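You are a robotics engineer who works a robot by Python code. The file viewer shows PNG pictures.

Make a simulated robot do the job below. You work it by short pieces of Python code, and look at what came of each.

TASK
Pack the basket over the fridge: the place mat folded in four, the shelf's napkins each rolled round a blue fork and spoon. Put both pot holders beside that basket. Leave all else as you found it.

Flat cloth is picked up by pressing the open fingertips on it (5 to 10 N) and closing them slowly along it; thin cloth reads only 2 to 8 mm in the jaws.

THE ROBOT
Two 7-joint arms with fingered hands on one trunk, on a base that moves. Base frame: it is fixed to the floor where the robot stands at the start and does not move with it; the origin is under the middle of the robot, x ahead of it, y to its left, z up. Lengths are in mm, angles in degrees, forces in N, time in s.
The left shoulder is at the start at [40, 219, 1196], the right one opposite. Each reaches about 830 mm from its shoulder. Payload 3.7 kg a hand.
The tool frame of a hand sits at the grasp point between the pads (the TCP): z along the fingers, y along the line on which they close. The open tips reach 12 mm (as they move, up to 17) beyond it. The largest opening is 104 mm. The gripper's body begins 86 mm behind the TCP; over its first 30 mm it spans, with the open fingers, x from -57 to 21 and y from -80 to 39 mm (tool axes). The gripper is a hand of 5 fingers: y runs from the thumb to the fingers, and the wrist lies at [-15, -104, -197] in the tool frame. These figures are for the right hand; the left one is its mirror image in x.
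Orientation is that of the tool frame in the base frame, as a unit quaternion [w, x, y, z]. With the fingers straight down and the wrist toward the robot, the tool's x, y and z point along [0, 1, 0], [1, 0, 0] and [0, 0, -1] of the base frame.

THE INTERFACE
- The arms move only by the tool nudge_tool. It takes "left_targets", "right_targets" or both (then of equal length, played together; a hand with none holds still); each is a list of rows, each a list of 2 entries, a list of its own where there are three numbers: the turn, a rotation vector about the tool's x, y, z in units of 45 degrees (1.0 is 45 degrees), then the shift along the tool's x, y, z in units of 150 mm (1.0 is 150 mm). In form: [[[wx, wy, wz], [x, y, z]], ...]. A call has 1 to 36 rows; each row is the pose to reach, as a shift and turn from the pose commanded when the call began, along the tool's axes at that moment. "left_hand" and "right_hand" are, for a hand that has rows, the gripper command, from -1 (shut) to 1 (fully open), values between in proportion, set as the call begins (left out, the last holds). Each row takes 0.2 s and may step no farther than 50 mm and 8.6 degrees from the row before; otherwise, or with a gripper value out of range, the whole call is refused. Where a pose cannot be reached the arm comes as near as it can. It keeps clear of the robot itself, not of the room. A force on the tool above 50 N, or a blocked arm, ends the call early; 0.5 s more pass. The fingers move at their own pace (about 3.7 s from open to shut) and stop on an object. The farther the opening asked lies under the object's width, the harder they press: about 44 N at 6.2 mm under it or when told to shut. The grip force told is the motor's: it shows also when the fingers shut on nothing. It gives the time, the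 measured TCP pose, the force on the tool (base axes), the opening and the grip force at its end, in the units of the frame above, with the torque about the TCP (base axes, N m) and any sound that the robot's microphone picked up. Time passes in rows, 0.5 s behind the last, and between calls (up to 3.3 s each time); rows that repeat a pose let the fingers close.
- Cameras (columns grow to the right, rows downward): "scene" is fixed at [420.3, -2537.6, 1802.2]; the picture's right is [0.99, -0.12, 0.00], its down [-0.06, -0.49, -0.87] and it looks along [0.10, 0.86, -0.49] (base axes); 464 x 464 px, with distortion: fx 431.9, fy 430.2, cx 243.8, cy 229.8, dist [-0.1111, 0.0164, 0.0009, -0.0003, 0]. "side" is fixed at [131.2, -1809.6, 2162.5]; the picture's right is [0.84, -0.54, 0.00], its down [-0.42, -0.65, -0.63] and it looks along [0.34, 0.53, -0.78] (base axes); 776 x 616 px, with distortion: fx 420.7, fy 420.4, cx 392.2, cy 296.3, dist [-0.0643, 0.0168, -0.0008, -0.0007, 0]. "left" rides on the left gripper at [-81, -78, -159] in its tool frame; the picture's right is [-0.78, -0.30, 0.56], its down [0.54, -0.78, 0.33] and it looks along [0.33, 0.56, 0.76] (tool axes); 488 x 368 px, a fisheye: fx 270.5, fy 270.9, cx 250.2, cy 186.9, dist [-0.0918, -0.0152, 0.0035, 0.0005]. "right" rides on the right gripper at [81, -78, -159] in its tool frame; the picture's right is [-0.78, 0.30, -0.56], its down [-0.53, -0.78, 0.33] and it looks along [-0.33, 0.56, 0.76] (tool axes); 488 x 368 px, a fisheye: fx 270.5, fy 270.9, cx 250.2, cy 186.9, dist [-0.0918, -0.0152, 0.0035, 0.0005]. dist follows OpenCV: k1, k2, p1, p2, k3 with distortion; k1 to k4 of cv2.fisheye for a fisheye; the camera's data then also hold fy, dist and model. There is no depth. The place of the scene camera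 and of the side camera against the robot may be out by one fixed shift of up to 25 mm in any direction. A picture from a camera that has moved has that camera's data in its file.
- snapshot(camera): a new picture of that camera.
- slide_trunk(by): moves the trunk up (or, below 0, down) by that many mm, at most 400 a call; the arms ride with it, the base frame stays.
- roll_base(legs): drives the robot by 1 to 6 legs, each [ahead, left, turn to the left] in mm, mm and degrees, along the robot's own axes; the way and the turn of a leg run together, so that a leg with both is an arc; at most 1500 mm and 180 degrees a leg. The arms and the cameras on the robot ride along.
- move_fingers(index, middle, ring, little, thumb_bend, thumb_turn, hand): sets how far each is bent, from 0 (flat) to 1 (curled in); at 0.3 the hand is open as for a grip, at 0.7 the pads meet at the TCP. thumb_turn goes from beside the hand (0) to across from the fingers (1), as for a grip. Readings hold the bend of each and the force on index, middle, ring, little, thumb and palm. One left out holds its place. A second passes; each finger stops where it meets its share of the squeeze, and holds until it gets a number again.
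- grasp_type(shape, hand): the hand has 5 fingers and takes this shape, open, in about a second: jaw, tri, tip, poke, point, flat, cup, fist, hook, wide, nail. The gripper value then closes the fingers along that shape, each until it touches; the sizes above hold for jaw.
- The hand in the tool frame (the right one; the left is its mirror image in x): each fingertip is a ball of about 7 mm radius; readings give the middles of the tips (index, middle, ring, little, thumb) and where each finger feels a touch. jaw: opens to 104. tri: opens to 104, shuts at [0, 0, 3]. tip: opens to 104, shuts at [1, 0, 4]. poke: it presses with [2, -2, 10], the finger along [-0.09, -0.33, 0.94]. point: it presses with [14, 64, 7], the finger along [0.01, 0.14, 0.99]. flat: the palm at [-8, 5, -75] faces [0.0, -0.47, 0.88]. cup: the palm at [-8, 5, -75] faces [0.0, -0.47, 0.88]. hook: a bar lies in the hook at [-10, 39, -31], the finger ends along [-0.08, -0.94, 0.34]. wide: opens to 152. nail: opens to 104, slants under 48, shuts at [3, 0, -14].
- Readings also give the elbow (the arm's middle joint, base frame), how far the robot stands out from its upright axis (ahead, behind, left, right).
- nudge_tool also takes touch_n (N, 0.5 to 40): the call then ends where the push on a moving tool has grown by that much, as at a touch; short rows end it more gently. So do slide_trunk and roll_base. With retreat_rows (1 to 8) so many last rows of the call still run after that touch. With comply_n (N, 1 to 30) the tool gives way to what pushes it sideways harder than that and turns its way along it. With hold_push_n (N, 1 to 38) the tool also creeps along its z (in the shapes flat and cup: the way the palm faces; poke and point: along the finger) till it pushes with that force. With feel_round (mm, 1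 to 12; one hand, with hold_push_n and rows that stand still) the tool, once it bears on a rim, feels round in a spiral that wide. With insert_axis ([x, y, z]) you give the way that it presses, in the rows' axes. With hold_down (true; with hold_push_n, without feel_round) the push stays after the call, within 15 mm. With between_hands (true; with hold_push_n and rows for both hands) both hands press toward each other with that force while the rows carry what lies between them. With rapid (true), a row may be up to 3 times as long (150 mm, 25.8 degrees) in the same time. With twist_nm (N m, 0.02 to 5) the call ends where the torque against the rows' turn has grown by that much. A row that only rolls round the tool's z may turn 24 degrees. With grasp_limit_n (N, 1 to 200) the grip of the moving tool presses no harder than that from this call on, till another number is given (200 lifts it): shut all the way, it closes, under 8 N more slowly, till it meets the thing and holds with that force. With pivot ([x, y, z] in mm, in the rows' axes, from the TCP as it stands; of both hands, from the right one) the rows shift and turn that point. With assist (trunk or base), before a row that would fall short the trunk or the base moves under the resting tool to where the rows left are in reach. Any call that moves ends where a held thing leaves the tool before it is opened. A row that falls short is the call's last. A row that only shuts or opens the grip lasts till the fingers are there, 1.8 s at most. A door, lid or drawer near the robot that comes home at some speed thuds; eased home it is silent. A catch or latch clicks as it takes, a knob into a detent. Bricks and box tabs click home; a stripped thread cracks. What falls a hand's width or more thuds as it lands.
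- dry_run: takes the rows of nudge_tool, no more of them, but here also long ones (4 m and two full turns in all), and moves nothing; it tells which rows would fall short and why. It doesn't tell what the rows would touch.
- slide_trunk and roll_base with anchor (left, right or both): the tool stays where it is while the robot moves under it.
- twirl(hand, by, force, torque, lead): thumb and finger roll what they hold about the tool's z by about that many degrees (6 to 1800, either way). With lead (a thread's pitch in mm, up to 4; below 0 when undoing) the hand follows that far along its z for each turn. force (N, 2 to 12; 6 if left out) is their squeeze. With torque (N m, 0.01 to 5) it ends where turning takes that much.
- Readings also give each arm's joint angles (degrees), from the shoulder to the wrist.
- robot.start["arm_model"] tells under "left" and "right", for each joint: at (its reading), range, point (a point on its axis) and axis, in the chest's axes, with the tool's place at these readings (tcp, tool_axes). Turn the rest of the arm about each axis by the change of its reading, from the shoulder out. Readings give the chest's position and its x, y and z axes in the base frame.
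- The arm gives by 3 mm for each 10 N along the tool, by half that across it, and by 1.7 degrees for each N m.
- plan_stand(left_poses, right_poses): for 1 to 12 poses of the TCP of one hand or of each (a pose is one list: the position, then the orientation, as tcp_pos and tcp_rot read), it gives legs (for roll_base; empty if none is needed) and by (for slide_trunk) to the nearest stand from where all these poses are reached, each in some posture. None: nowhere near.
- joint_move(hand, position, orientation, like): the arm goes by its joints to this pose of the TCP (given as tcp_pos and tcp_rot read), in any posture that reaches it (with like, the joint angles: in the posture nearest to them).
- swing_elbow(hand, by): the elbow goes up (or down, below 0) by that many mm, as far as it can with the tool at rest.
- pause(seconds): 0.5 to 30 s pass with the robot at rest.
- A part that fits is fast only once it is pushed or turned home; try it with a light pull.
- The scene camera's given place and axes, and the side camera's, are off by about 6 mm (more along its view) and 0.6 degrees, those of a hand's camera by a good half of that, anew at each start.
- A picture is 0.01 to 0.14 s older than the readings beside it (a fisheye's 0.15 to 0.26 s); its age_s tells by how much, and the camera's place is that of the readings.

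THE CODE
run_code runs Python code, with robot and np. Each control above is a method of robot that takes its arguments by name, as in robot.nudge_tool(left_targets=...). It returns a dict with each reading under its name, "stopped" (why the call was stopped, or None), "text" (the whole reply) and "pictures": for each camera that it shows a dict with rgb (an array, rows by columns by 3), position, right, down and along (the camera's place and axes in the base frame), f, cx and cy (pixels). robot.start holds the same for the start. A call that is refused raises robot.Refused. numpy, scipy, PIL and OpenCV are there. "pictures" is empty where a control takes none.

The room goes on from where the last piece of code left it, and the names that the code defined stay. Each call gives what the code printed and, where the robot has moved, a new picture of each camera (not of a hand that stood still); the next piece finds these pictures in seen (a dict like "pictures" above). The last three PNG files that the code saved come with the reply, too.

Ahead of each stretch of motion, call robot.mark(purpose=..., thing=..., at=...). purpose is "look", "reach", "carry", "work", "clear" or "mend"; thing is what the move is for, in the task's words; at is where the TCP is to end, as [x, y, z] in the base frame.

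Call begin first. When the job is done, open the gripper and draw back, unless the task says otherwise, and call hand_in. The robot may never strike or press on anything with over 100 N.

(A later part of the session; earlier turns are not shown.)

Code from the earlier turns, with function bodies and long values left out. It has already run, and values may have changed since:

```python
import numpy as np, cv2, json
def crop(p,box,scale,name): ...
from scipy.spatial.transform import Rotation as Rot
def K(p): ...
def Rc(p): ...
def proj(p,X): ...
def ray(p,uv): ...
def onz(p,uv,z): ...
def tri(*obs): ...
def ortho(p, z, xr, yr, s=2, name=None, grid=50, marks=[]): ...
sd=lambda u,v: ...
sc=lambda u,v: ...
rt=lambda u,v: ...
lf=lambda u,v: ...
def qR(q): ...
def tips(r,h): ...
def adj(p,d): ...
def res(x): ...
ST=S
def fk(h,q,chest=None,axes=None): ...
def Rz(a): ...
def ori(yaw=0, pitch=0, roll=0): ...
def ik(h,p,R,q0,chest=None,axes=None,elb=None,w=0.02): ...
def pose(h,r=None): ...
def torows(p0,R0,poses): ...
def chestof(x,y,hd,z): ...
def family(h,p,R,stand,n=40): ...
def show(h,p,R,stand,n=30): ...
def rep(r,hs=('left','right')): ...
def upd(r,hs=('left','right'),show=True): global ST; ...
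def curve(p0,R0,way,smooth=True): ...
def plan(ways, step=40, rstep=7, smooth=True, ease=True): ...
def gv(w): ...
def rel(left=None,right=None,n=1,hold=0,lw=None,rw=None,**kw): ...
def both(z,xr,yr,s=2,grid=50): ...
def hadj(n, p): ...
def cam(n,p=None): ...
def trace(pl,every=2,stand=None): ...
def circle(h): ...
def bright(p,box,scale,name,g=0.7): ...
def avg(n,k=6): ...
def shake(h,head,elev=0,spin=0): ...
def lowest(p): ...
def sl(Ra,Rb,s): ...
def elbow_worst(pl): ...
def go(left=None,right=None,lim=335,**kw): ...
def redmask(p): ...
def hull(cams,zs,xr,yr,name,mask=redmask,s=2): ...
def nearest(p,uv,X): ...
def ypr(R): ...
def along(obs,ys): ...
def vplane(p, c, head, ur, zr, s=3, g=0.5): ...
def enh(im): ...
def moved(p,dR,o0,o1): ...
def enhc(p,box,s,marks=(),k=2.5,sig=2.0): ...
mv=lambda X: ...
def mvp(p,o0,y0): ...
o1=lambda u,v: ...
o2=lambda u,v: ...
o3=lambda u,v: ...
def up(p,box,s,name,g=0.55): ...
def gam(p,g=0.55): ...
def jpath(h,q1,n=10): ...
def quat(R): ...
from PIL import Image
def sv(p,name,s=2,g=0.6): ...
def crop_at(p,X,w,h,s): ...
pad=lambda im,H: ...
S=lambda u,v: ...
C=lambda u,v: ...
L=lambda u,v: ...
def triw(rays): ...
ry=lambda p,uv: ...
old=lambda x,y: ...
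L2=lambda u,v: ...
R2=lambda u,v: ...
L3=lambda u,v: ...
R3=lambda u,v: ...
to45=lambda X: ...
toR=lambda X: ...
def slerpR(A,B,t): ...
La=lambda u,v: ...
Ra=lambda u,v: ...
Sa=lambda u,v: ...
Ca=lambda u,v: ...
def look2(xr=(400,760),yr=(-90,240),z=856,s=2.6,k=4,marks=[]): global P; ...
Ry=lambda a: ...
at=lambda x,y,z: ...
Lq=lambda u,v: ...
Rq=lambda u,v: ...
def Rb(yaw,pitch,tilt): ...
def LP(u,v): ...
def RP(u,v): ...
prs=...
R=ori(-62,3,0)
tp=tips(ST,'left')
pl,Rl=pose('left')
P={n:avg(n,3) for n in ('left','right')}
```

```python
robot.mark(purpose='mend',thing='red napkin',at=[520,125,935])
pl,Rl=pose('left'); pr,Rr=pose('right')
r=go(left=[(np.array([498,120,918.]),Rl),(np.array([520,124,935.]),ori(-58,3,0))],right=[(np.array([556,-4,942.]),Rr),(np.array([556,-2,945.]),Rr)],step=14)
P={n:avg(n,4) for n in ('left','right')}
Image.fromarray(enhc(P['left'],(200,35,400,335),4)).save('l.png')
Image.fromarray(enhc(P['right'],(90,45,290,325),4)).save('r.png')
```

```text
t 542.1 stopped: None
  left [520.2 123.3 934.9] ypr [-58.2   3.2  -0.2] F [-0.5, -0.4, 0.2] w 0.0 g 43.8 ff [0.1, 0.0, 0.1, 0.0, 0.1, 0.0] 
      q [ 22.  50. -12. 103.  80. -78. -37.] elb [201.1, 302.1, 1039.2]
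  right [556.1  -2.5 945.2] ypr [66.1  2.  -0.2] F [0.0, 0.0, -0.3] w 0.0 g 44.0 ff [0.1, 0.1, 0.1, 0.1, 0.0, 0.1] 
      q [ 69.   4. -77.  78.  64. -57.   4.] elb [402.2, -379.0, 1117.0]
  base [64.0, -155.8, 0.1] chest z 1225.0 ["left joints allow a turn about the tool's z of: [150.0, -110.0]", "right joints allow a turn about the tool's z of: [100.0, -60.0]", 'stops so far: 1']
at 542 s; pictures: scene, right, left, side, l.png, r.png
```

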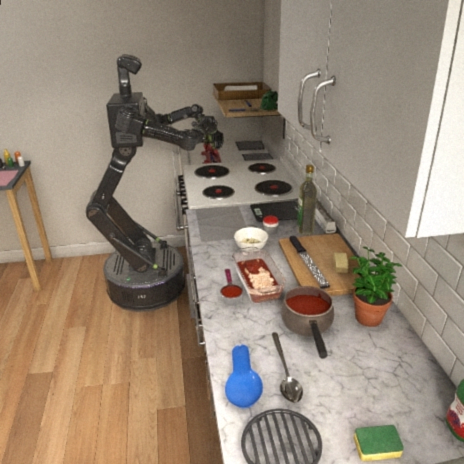

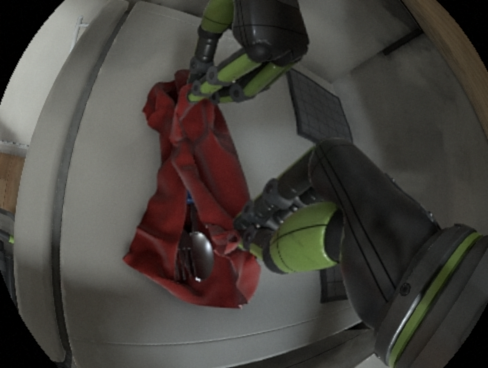

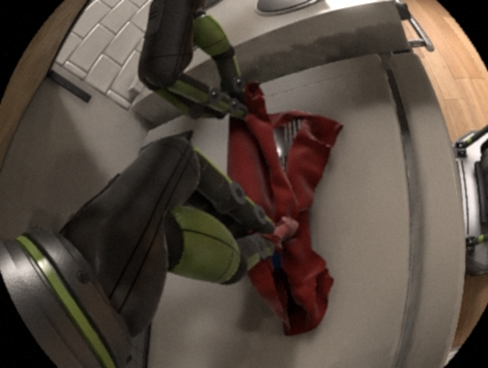

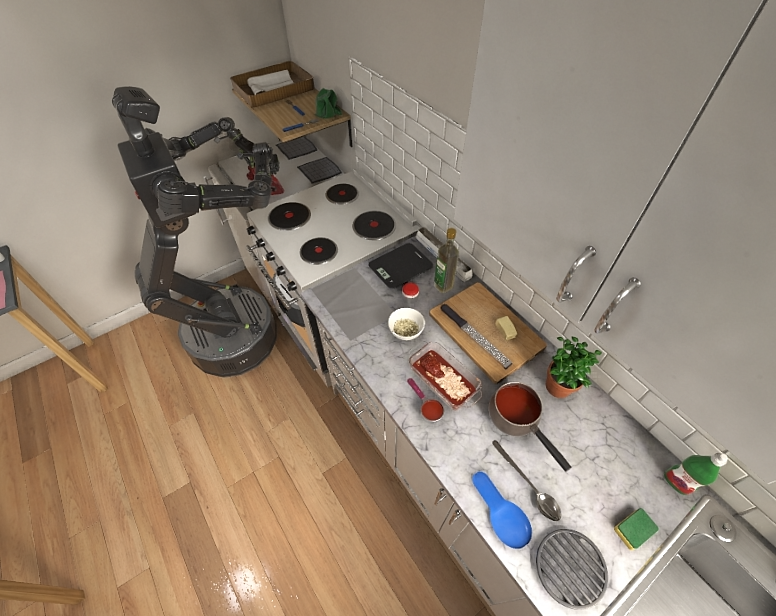

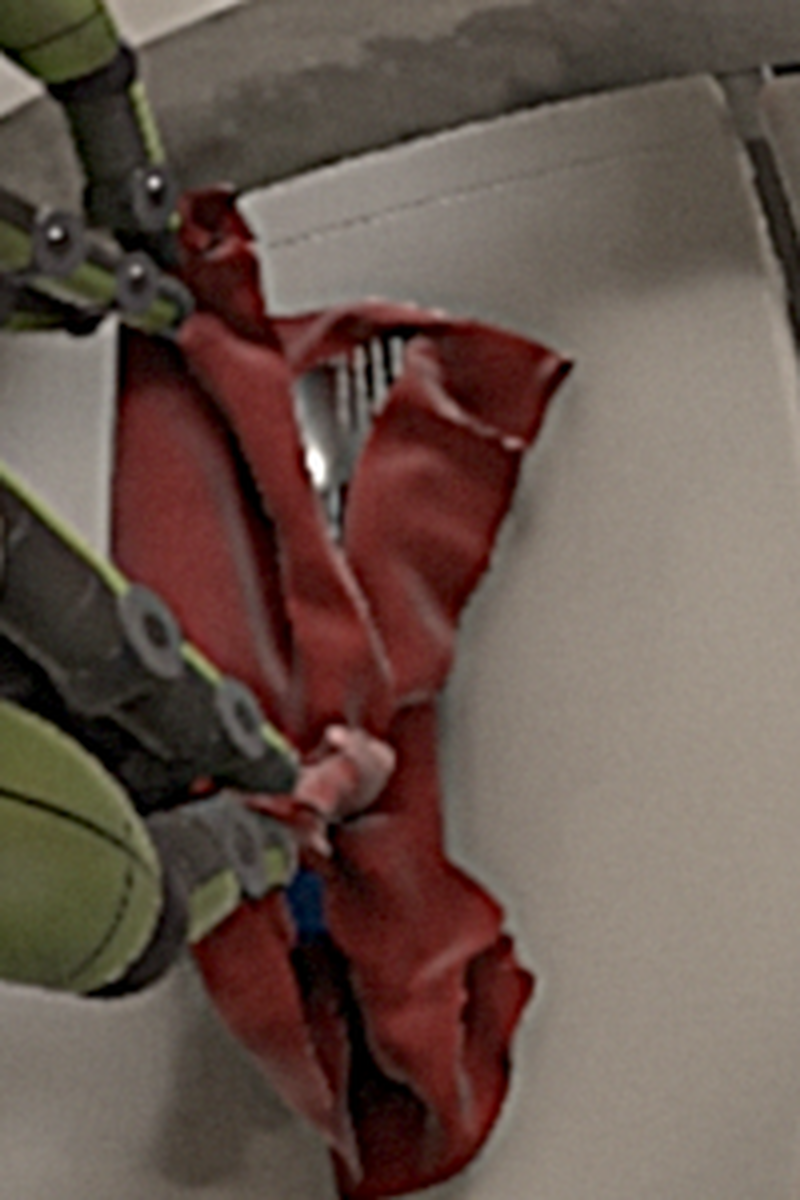

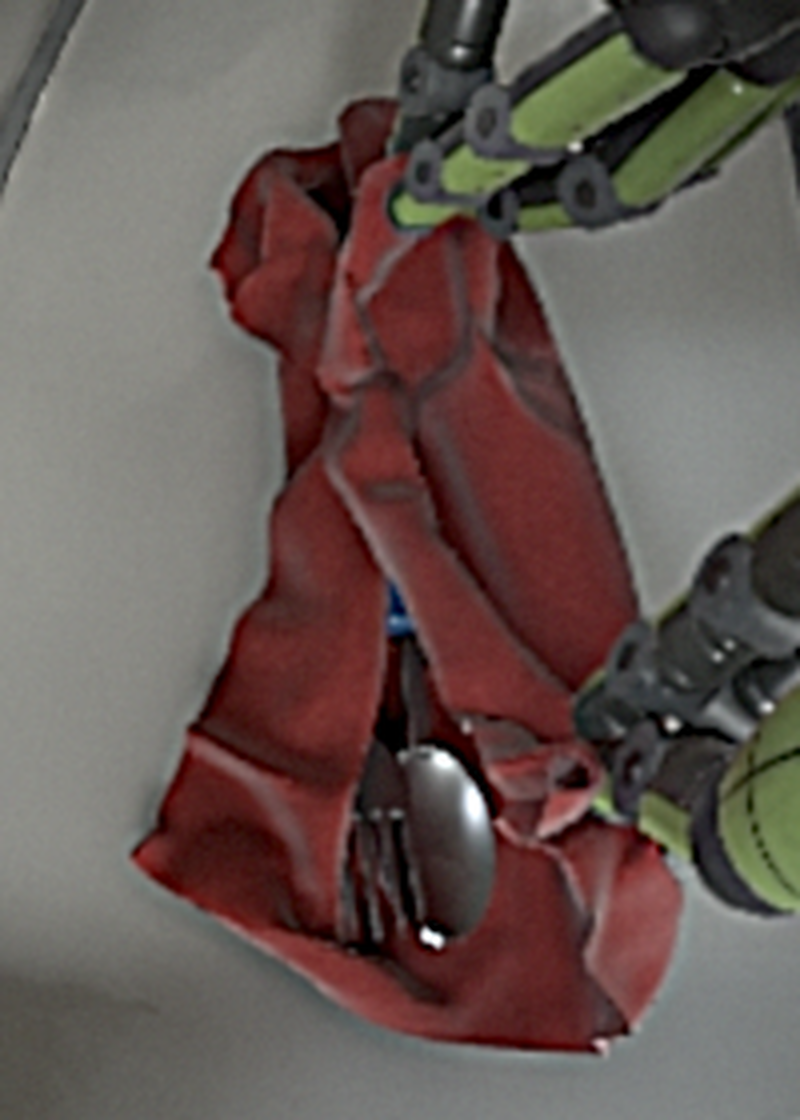

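```python
robot.mark(purpose='mend',thing='red napkin',at=[620,150,915])
pl,Rl=pose('left'); pr,Rr=pose('right')
T=lambda a,R: Rot.from_euler('y',-a,degrees=True).as_matrix()@R
W=dict(left=[(np.array([560,138,945.]),T(6,Rl)),(np.array([605,146,922.]),T(12,Rl))],right=[(np.array([598,-8,943.]),T(8,Rr)),(np.array([645,-12,918.]),T(15,Rr))])
pl_=go(**W,step=16,dry=True)
for h in W:
    for p,R in pl_[h][::2]:
        print(h,p.round(),'wrist',(p+R@np.array([15 if h=='left' else -15,-104,-197])).round())
```

```text
8 rows: every row is in reach
left [526. 126. 938.] wrist [ 476.  232. 1128.]
left [551. 136. 945.] wrist [ 489.  241. 1131.]
left [577. 142. 941.] wrist [ 503.  248. 1124.]
left [600. 146. 927.] wrist [ 516.  251. 1105.]
right [562.  -3. 945.] wrist [ 527. -111. 1138.]
right [589.  -7. 944.] wrist [ 537. -114. 1132.]
right [616. -10. 938.] wrist [ 549. -117. 1122.]
right [640. -12. 922.] wrist [ 562. -119. 1102.]
at 542 s; pictures: scene, side
```

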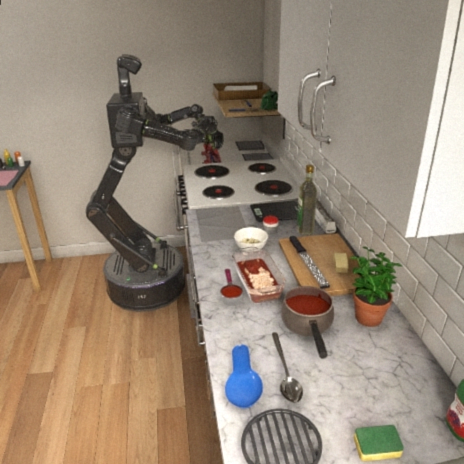

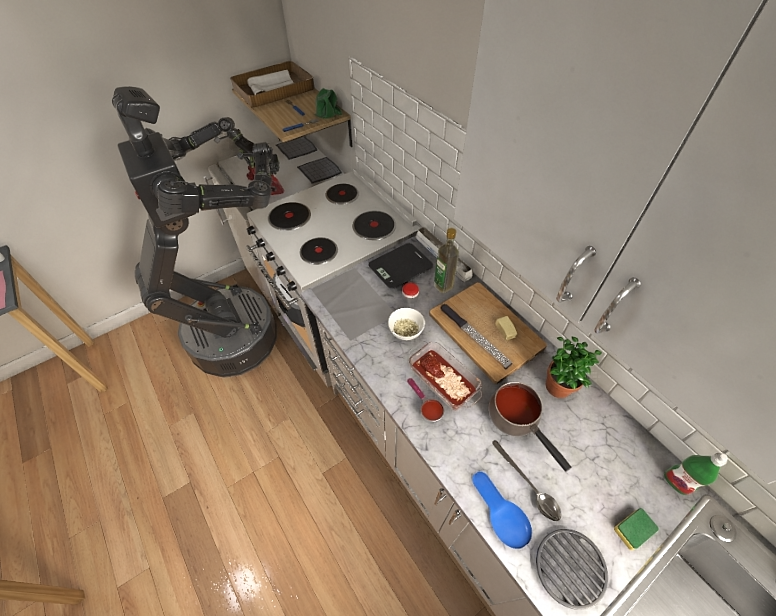

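```python
r=go(**W,step=16)
look2((420,760),(-90,260),855,2.4,3,[])
Image.fromarray(enhc(P['left'],(200,35,440,335),4)).save('l.png')
Image.fromarray(enhc(P['right'],(50,45,290,335),4)).save('r.png')
```

```text
t 544.1 stopped: None
  left [604.9 145.3 922. ] ypr [-59.4   9.2  10.2] F [0.5, -3.2, 0.2] w 0.0 g 44.4 ff [0.0, 0.1, 0.0, 0.0, 0.0, 0.0] 
      q [ 29.  43. -14.  88.  77. -70. -54.] elb [232.9, 277.9, 1029.3]
  right [643.9 -10.  917.5] ypr [ 67.6   7.9 -13.7] F [-1.1, 3.1, -0.2] w 0.0 g 43.8 ff [0.0, 0.1, 0.0, 0.0, 0.0, 0.1] 
      q [ 68.   2. -78.  64.  57. -43.  -8.] elb [399.1, -364.9, 1108.0]
  base [64.0, -155.8, 0.1] chest z 1225.0 ["left joints allow a turn about the tool's z of: [140.0, -270.0]", "right joints allow a turn about the tool's z of: [90.0, -40.0]", 'stops so far: 1']
at 544 s; pictures: scene, right, left, side, o.png, l.png, r.png
```

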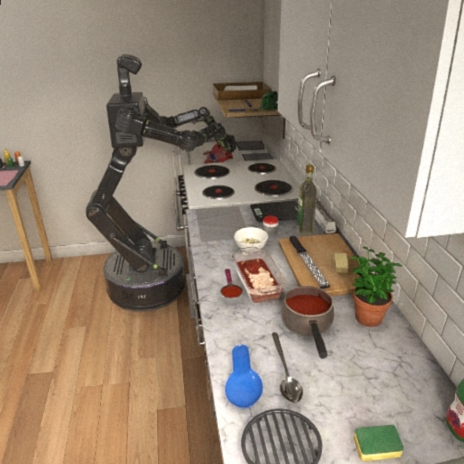

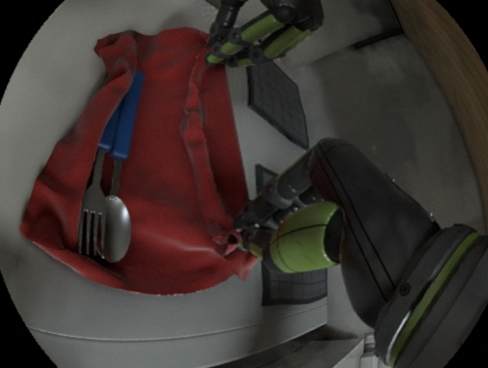

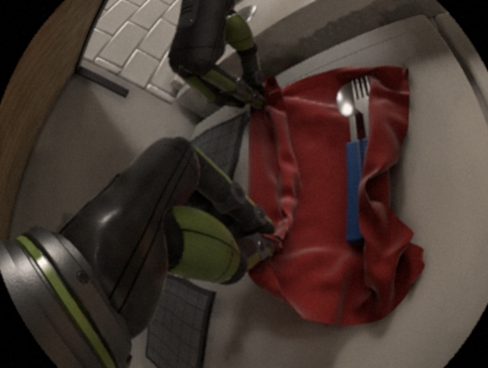

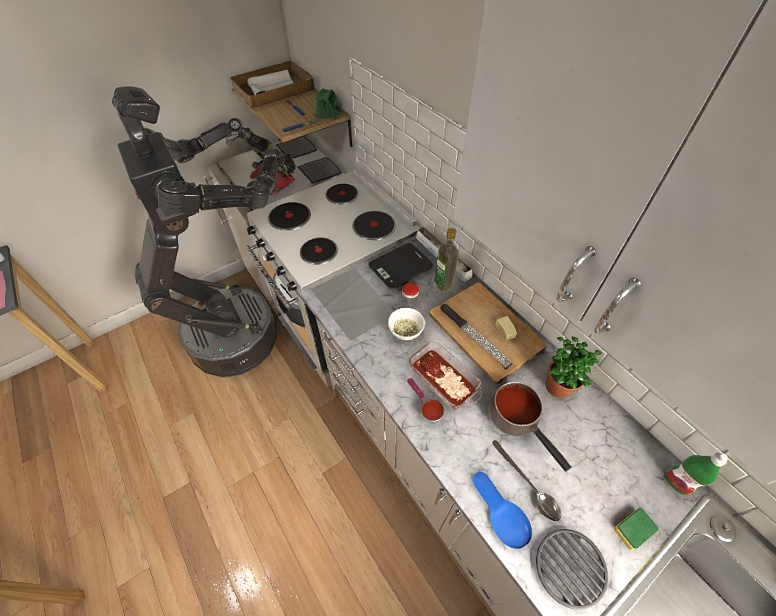

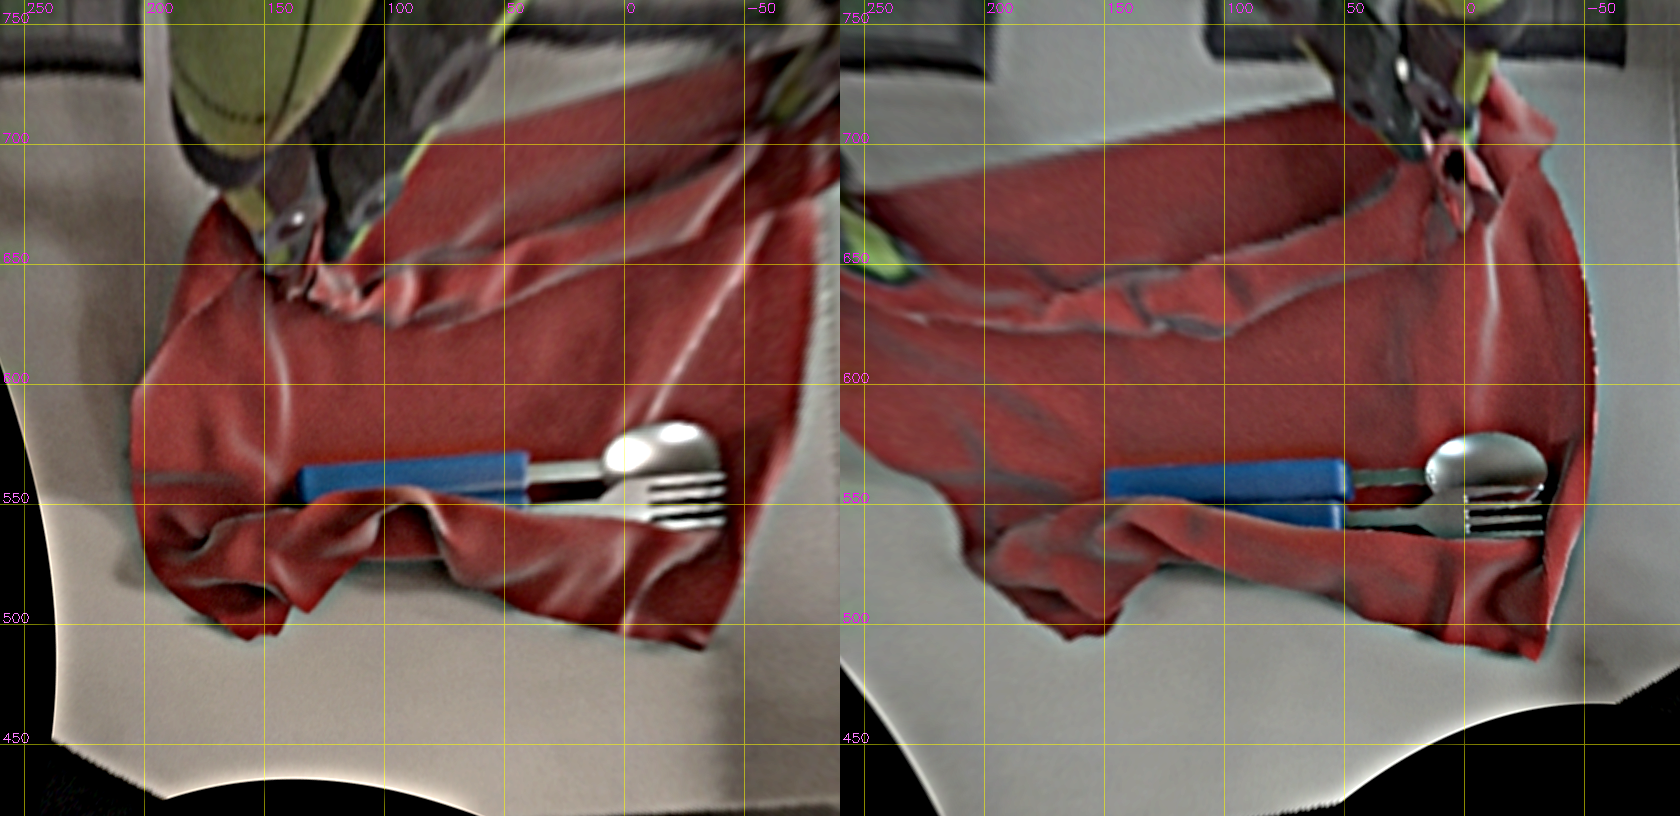

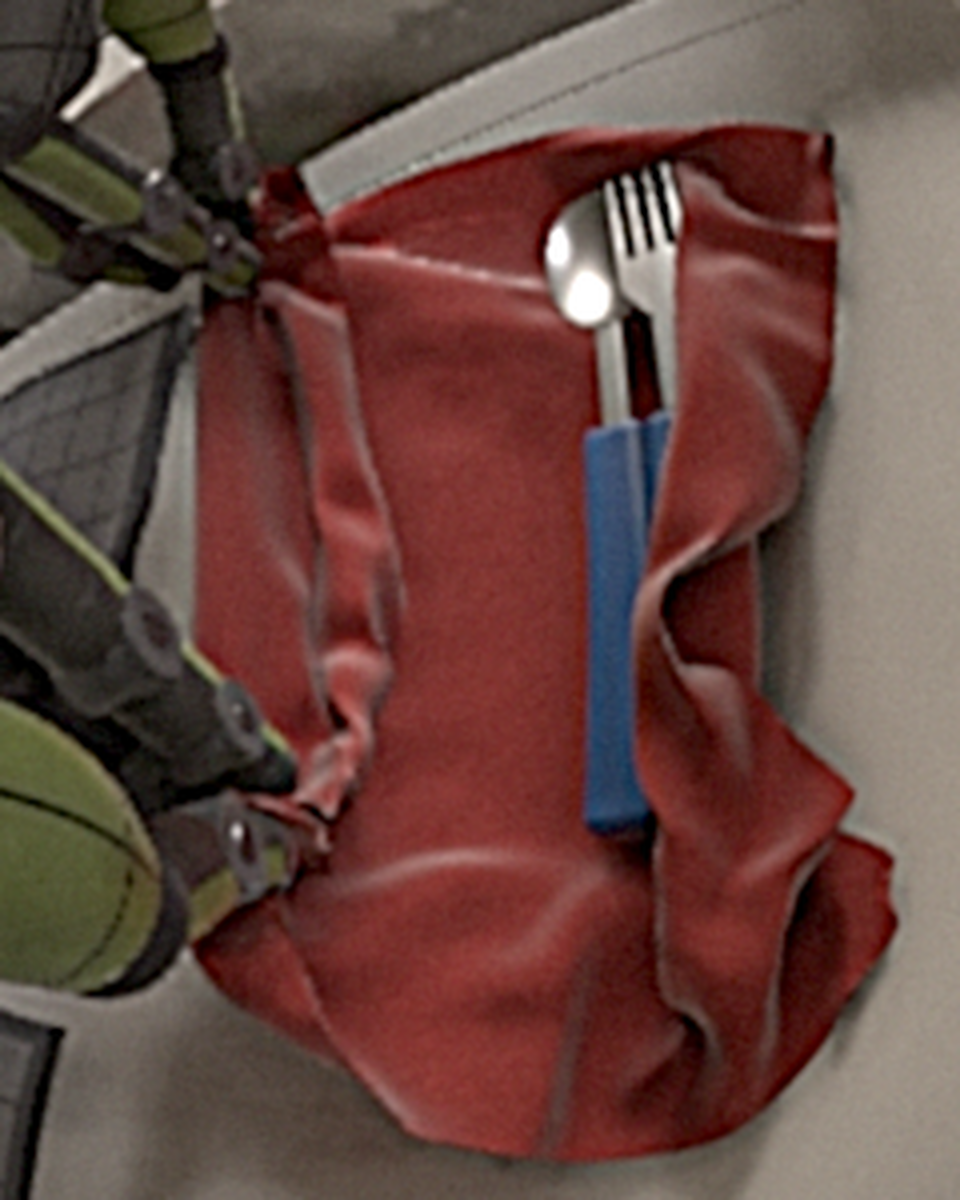

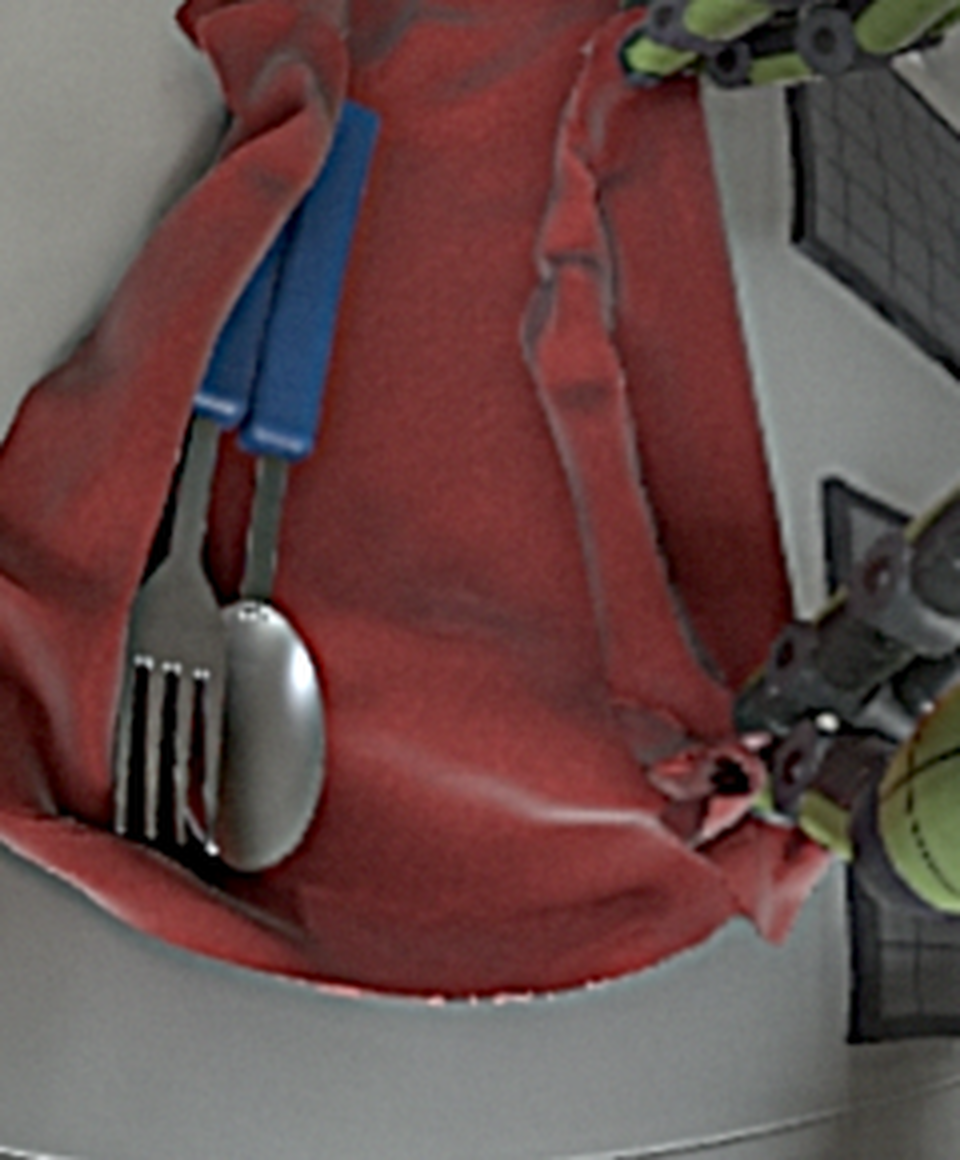

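```python
robot.mark(purpose='mend',thing='red napkin',at=[648,140,870])
W=dict(left=[(np.array([632,141,898.]),T(10,Rl)),(np.array([648,140,870.]),T(8,Rl))],right=[(np.array([663,-9,895.]),T(12,Rr)),(np.array([673,-10,870.]),T(8,Rr))])
r=go(**W,step=16)
look2((440,780),(-90,260),855,2.4,3,[])
```

```text
t 545.8 stopped: None
  left [648.1 140.5 869.7] ypr [-58.9   7.5   6.9] F [-0.1, -0.7, 0.9] w 0.0 g 44.0 ff [0.1, 0.0, 0.0, 0.0, 0.0, 0.1] 
      q [ 37.  35. -19.  68.  75. -69. -63.] elb [278.1, 242.2, 1027.9]
  right [674.5 -11.4 870.7] ypr [66.2  5.3 -7.8] F [0.1, 0.4, 0.3] w 0.0 g 44.0 ff [0.0, 0.0, 0.0, 0.0, 0.1, 0.1] 
      q [ 69.  -8. -81.  37.  80. -39. -30.] elb [395.0, -312.0, 1115.8]
  base [64.0, -155.8, 0.1] chest z 1225.0 ["left joints allow a turn about the tool's z of: [50.0, -210.0]", "right joints allow a turn about the tool's z of: [0.0, 0.0]", 'stops so far: 1']
at 546 s; pictures: scene, right, left, side, o.png
```

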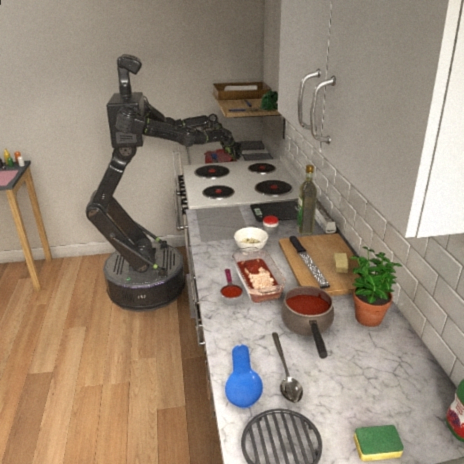

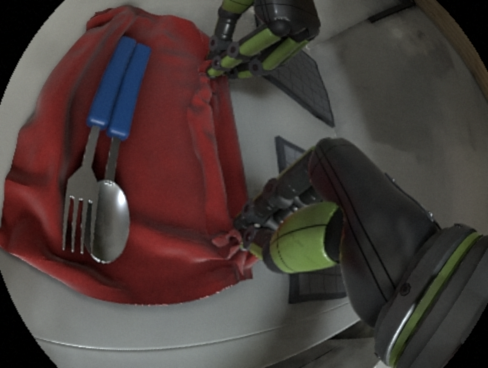

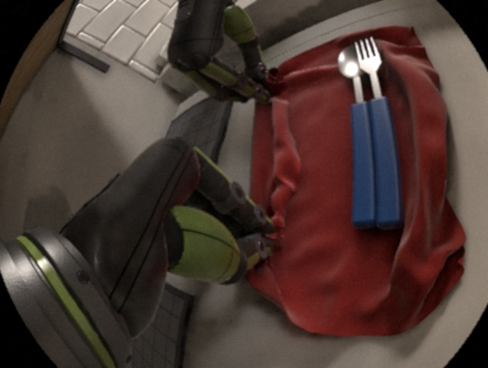

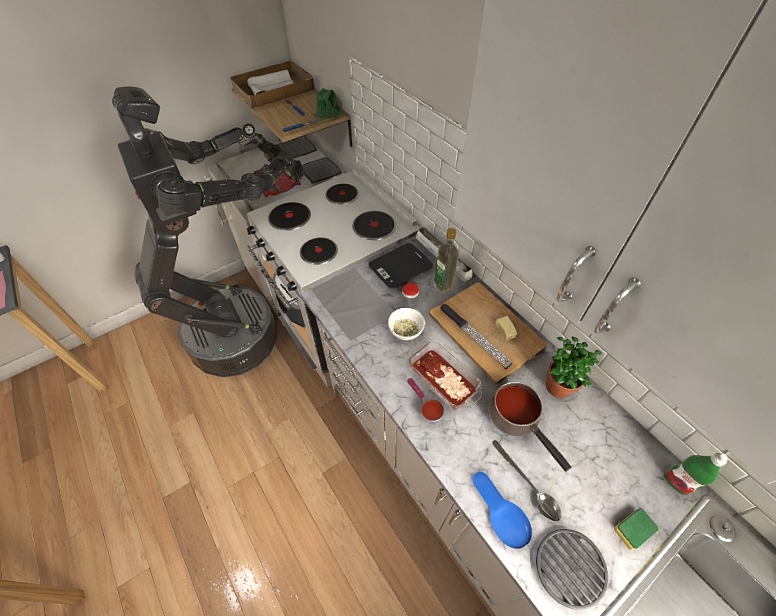

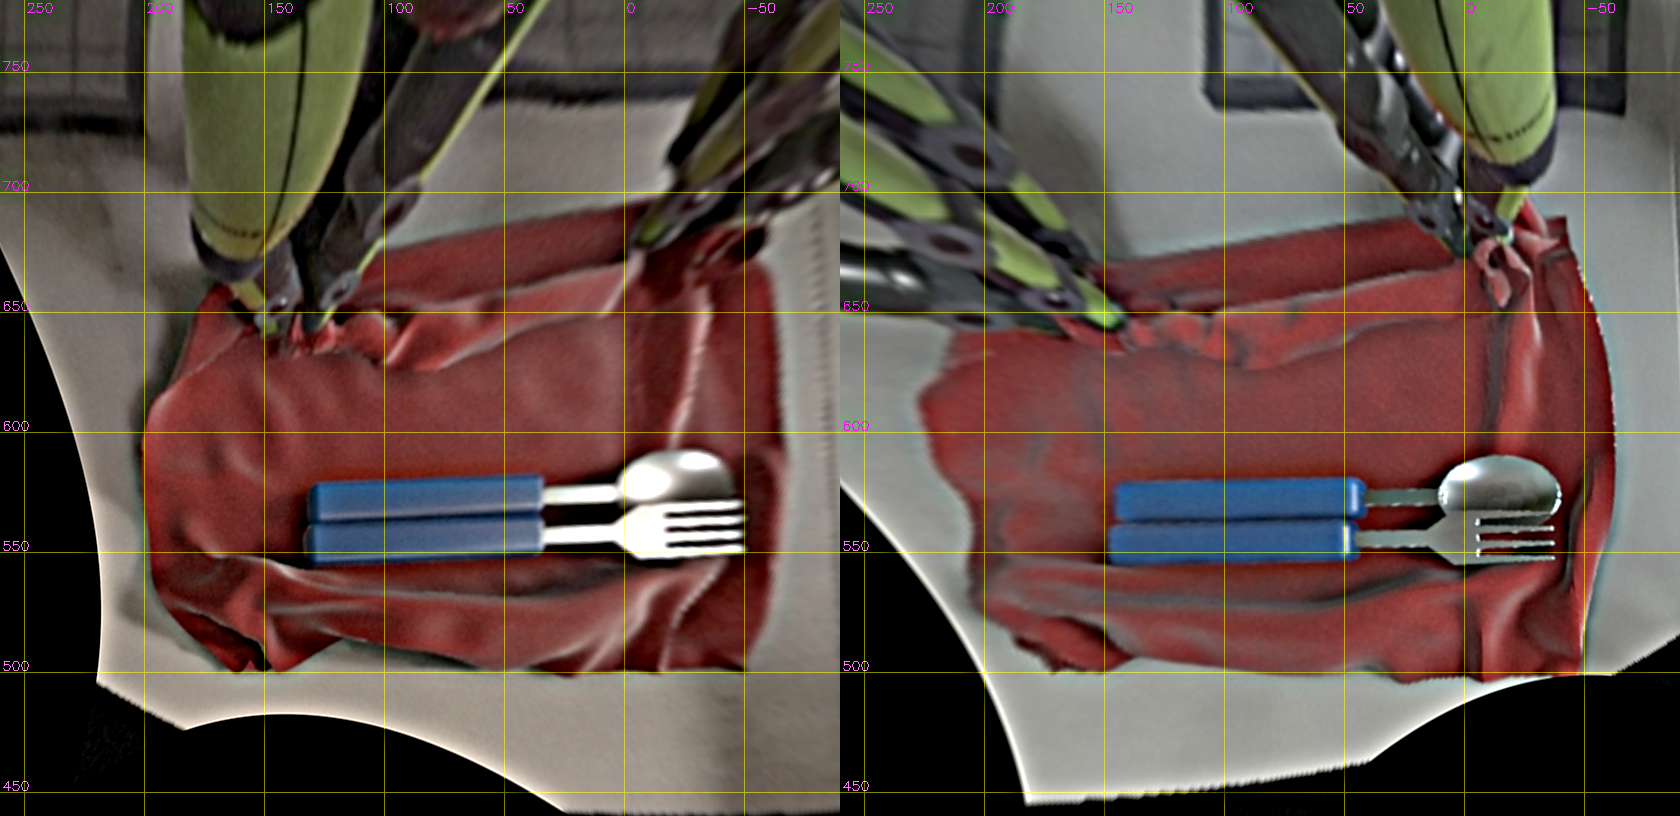

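```python
robot.mark(purpose='clear',thing='red napkin',at=[648,140,900])
pl,Rl2=pose('left'); pr,Rr2=pose('right')
r=rel(left=(0,0,1),right=(0,0,1),n=1,hold=2,lw=24,rw=24)
robot.mark(purpose='mend',thing='blue fork and spoon',at=[565,70,890])
W=dict(left=[(pl+[-3,0,30],Rl2),(np.array([600,105,912.]),ori(-28,4,3)),(np.array([565,70,895.]),ori(1,3,0))],
       right=[(pr+[-6,0,32],Rr2),(np.array([630,-70,930.]),ori(66,4,-4)),(np.array([575,-118,940.]),ori(66,3,0))])
pl_=go(**W,step=25,dry=True)
print(elbow_worst(pl_))
def camp(h,p,R): return p+R@np.array([-81 if h=='left' else 81,-78,-159.])
for (a,Ra),(b,Rb) in zip(pl_['left'],pl_['right']):
    print(a.round(),b.round(),np.linalg.norm(camp('left',a,Ra)-camp('right',b,Rb)).round())
```

```text
t 547.7 stopped: None
  left [648.  140.7 870.8] ypr [-58.9   7.5   6.9] F [-0.4, -0.2, 0.3] w 24.1 g 0.1 ff [0.1, 0.0, 0.1, 0.1, 0.0, 0.1] 
      q [ 37.  35. -19.  68.  75. -69. -63.] elb [278.1, 242.2, 1027.9]
  right [673.5 -12.1 871.1] ypr [66.2  5.3 -7.8] F [0.3, 0.1, -0.1] w 25.1 g 0.1 ff [0.0, 0.0, 0.1, 0.1, 0.0, 0.1] 
      q [ 69.  -7. -81.  38.  80. -39. -29.] elb [396.1, -314.9, 1116.0]
  base [64.0, -155.8, 0.1] chest z 1224.9 ["left joints allow a turn about the tool's z of: [50.0, -210.0]", "right joints allow a turn about the tool's z of: [0.0, 0.0]", 'stops so far: 1']
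11 rows: every row is in reach
257.8262368033262
[648. 141. 882.] [672. -12. 883.] 228.0
[644. 140. 901.] [667. -12. 905.] 225.0
[637. 136. 906.] [661. -19. 914.] 213.0
[626. 127. 909.] [653. -33. 920.] 204.0
[614. 117. 911.] [643. -51. 925.] 196.0
[603. 107. 912.] [633. -67. 929.] 188.0
[593.  99. 911.] [622. -79. 932.] 179.0
[585.  91. 909.] [610. -91. 935.] 171.0
[577.  83. 904.] [ 597. -102.  938.] 165.0
[569.  74. 898.] [ 582. -113.  940.] 160.0
[565.  70. 895.] [ 575. -118.  940.] 159.0
at 548 s; pictures: scene, right, left, side
```

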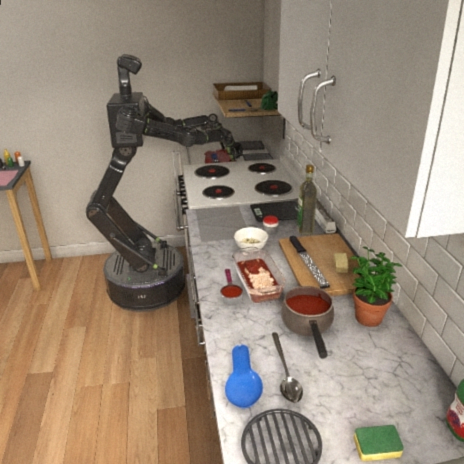

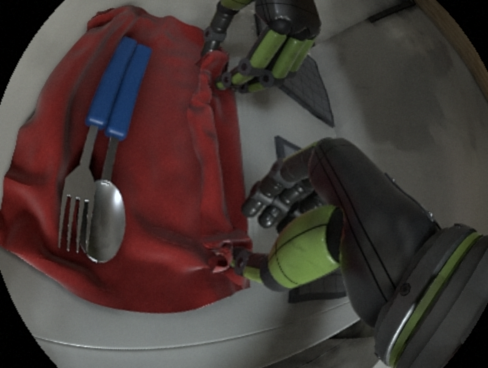

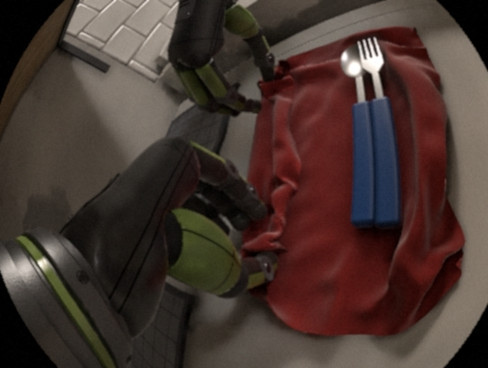

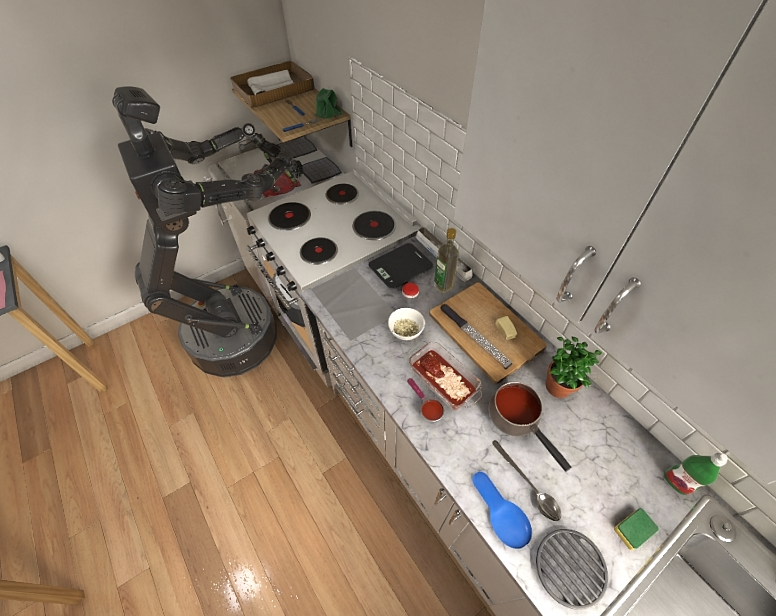

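```python
W['right']=[(pr+[-6,0,32],Rr2),(np.array([632,-58,922.]),ori(66,4,-4)),(np.array([590,-92,928.]),ori(66,3,0))]
r=go(**W,step=25,lw=40,rw=32)
tp=tips(ST,'left'); print(tp.round())
look2((460,740),(-90,230),862,2.6,3,[[t[0],t[1],862] for t in tp])
sv(P['left'],'l.png',2); sv(P['right'],'r.png',2)
```

```text
t 551.3 stopped: None
  left [565.1  69.9 896.2] ypr [1.3 3.  0. ] F [-0.3, -0.3, -0.2] w 38.4 g 0.0 ff [0.0, 0.0, 0.0, 0.0, 0.0, 0.0] 
      q [ 20.  29. -20. 113.  17. -83.  30.] elb [215.0, 213.1, 967.9]
  right [590.9 -92.8 928.6] ypr [66.   3.1 -0.1] F [-0.2, 0.5, 0.0] w 31.9 g 0.1 ff [0.0, 0.0, 0.0, 0.0, 0.0, 0.1] 
      q [ 72.  18. -83.  80.  77. -49.  -6.] elb [397.9, -453.0, 1134.1]
  base [64.0, -155.8, 0.1] chest z 1224.8 ["left joints allow a turn about the tool's z of: [210.0, -90.0]", "right joints allow a turn about the tool's z of: [150.0, -60.0]", 'stops so far: 1']
[[593.  65. 894.]
 [593.  82. 894.]
 [590.  99. 898.]
 [593. 114. 910.]
 [538.  69. 891.]]
at 551 s; pictures: scene, right, left, side, o.png, l.png, r.png
```

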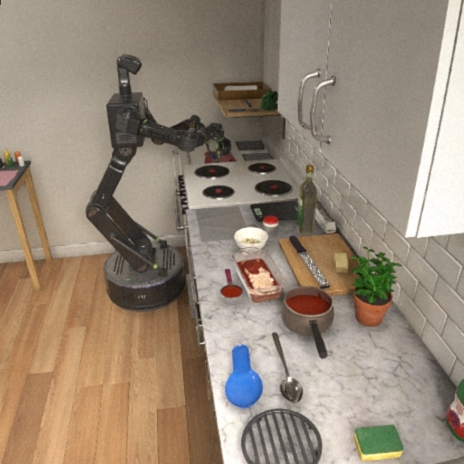

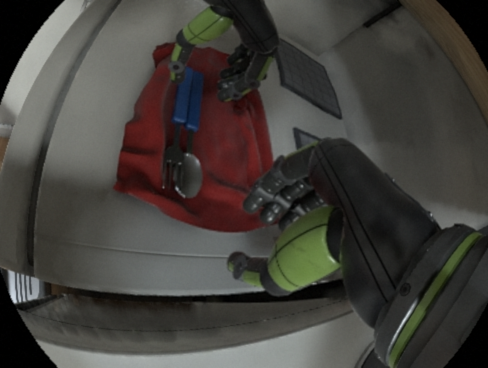

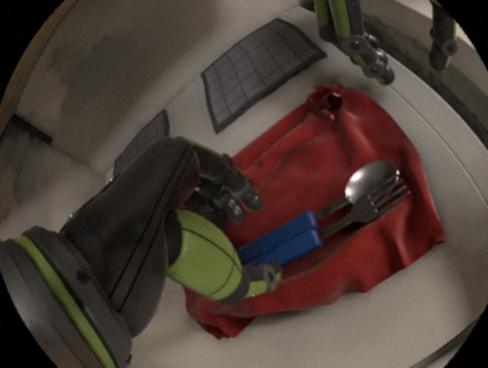

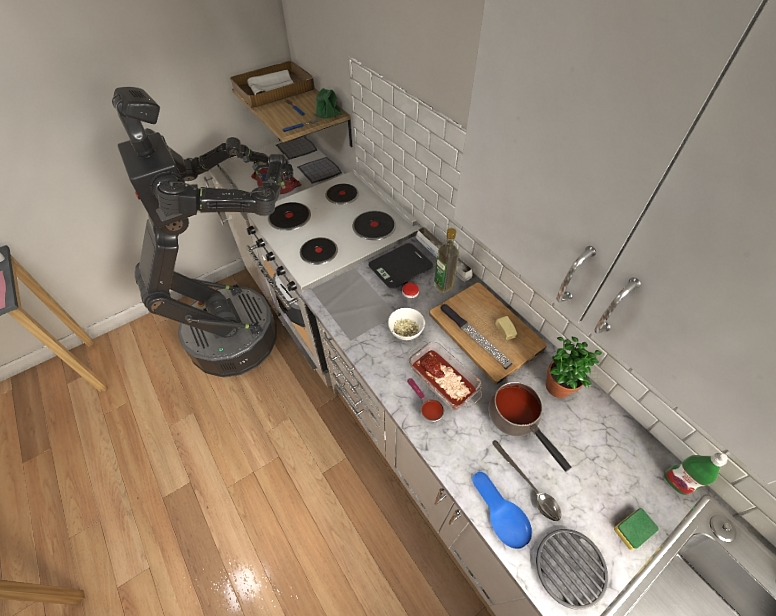

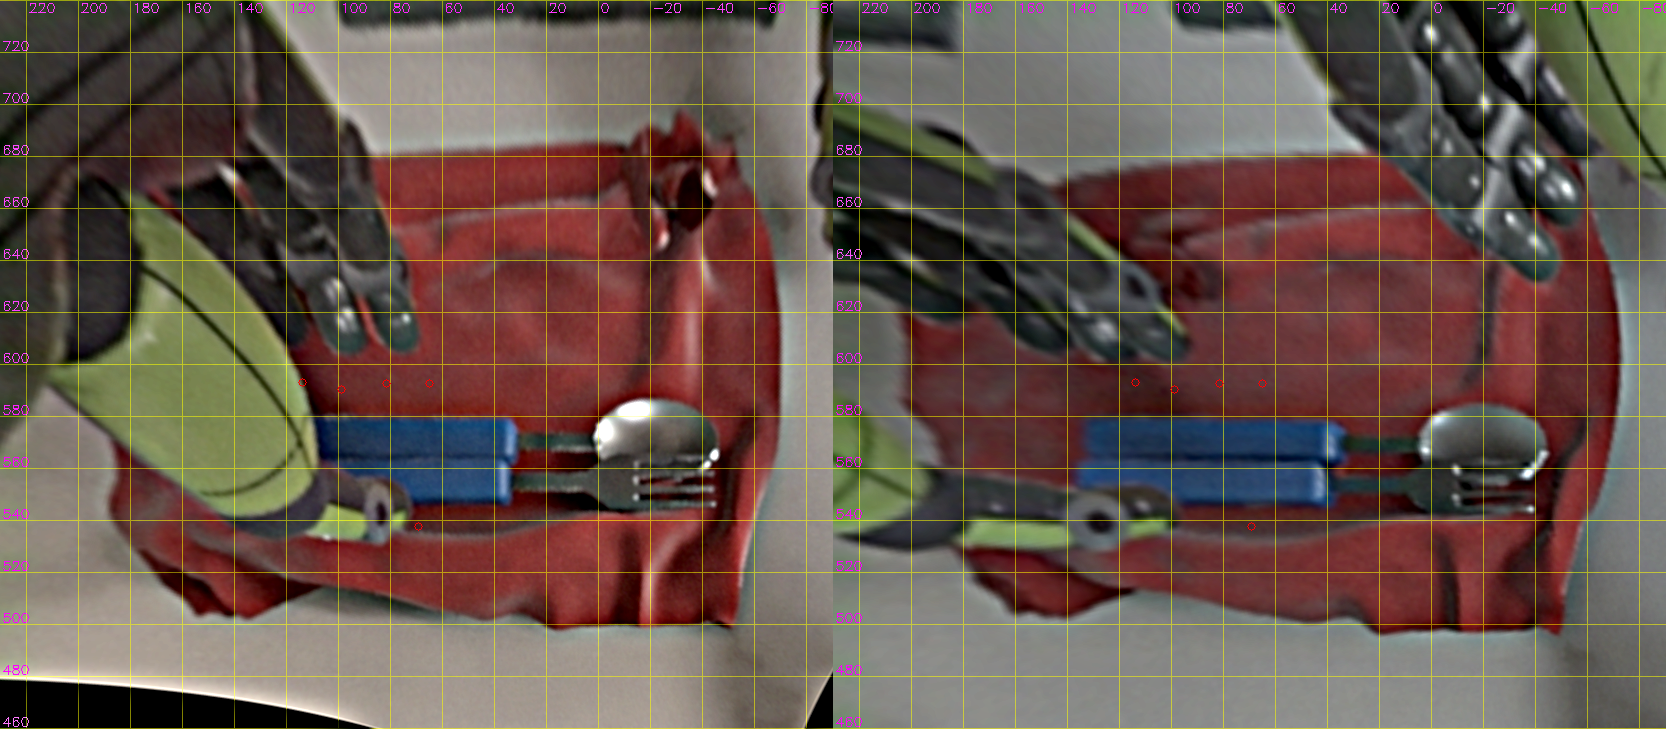

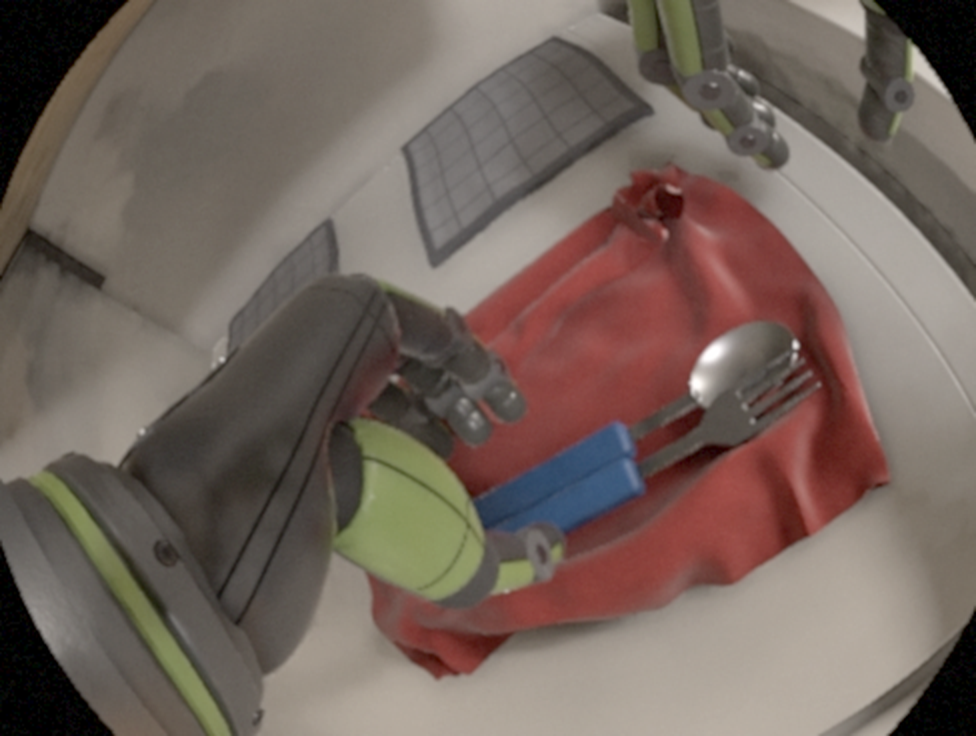

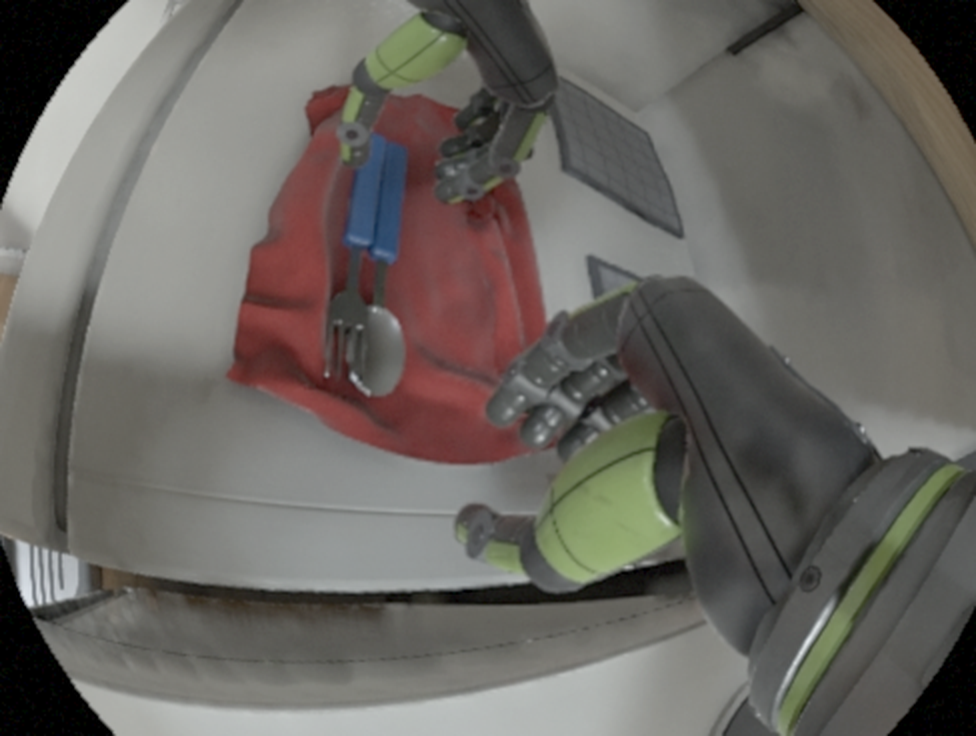

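```python
r=go(left=[(np.array([563,60,872.]),ori(0,0.5,0)),(np.array([563,60,862.]),ori(0,0.5,0))],step=14,touch_n=1.5)
print(tips(ST,'left').round(1))
r=rel(left=(0,0,0),hold=4,lw=0,grasp_limit_n=9)
print(tips(ST,'left').round(1))
P={n:avg(n,3) for n in ('left','right')}
sv(P['left'],'l.png',2); Image.fromarray(enhc(P['right'],(100,20,300,240),4)).save('r.png')
```

```text
t 553.2 stopped: None
  left [562.7  59.4 861.3] ypr [ 0.   0.2 -0.3] F [-0.1, -0.3, 0.4] w 38.5 g 0.0 ff [0.0, 0.0, 0.0, 0.0, 0.0, 0.0] 
      q [ 18.  28. -22. 109.  17. -80.  29.] elb [210.9, 204.8, 961.0]
  base [64.0, -155.8, 0.1] chest z 1224.8 ["left joints allow a turn about the tool's z of: [200.0, -90.0]", 'stops so far: 1']
[[590.   53.7 857.9]
 [590.3  70.4 857.7]
 [588.7  87.5 862.1]
 [592.  102.6 873.3]
 [534.9  59.3 857.8]]
t 555.0 stopped: None
  left [562.7  59.7 861.4] ypr [ 0.2  0.2 -0.3] F [0.0, -0.2, 0.3] w 27.2 g 9.3 ff [5.3, 2.3, 2.1, 0.0, 9.3, 0.0] 
      q [ 18.  28. -22. 109.  17. -80.  29.] elb [211.0, 206.1, 962.0]
  base [64.0, -155.8, 0.1] chest z 1224.8 ["left joints allow a turn about the tool's z of: [200.0, -90.0]", 'stops so far: 1']
[[585.2  54.9 857.4]
 [584.6  70.4 857.5]
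 [581.6  87.9 861.9]
 [580.3 102.7 873.4]
 [539.2  59.  858.7]]
at 555 s; pictures: scene, left, side, l.png, r.png
```

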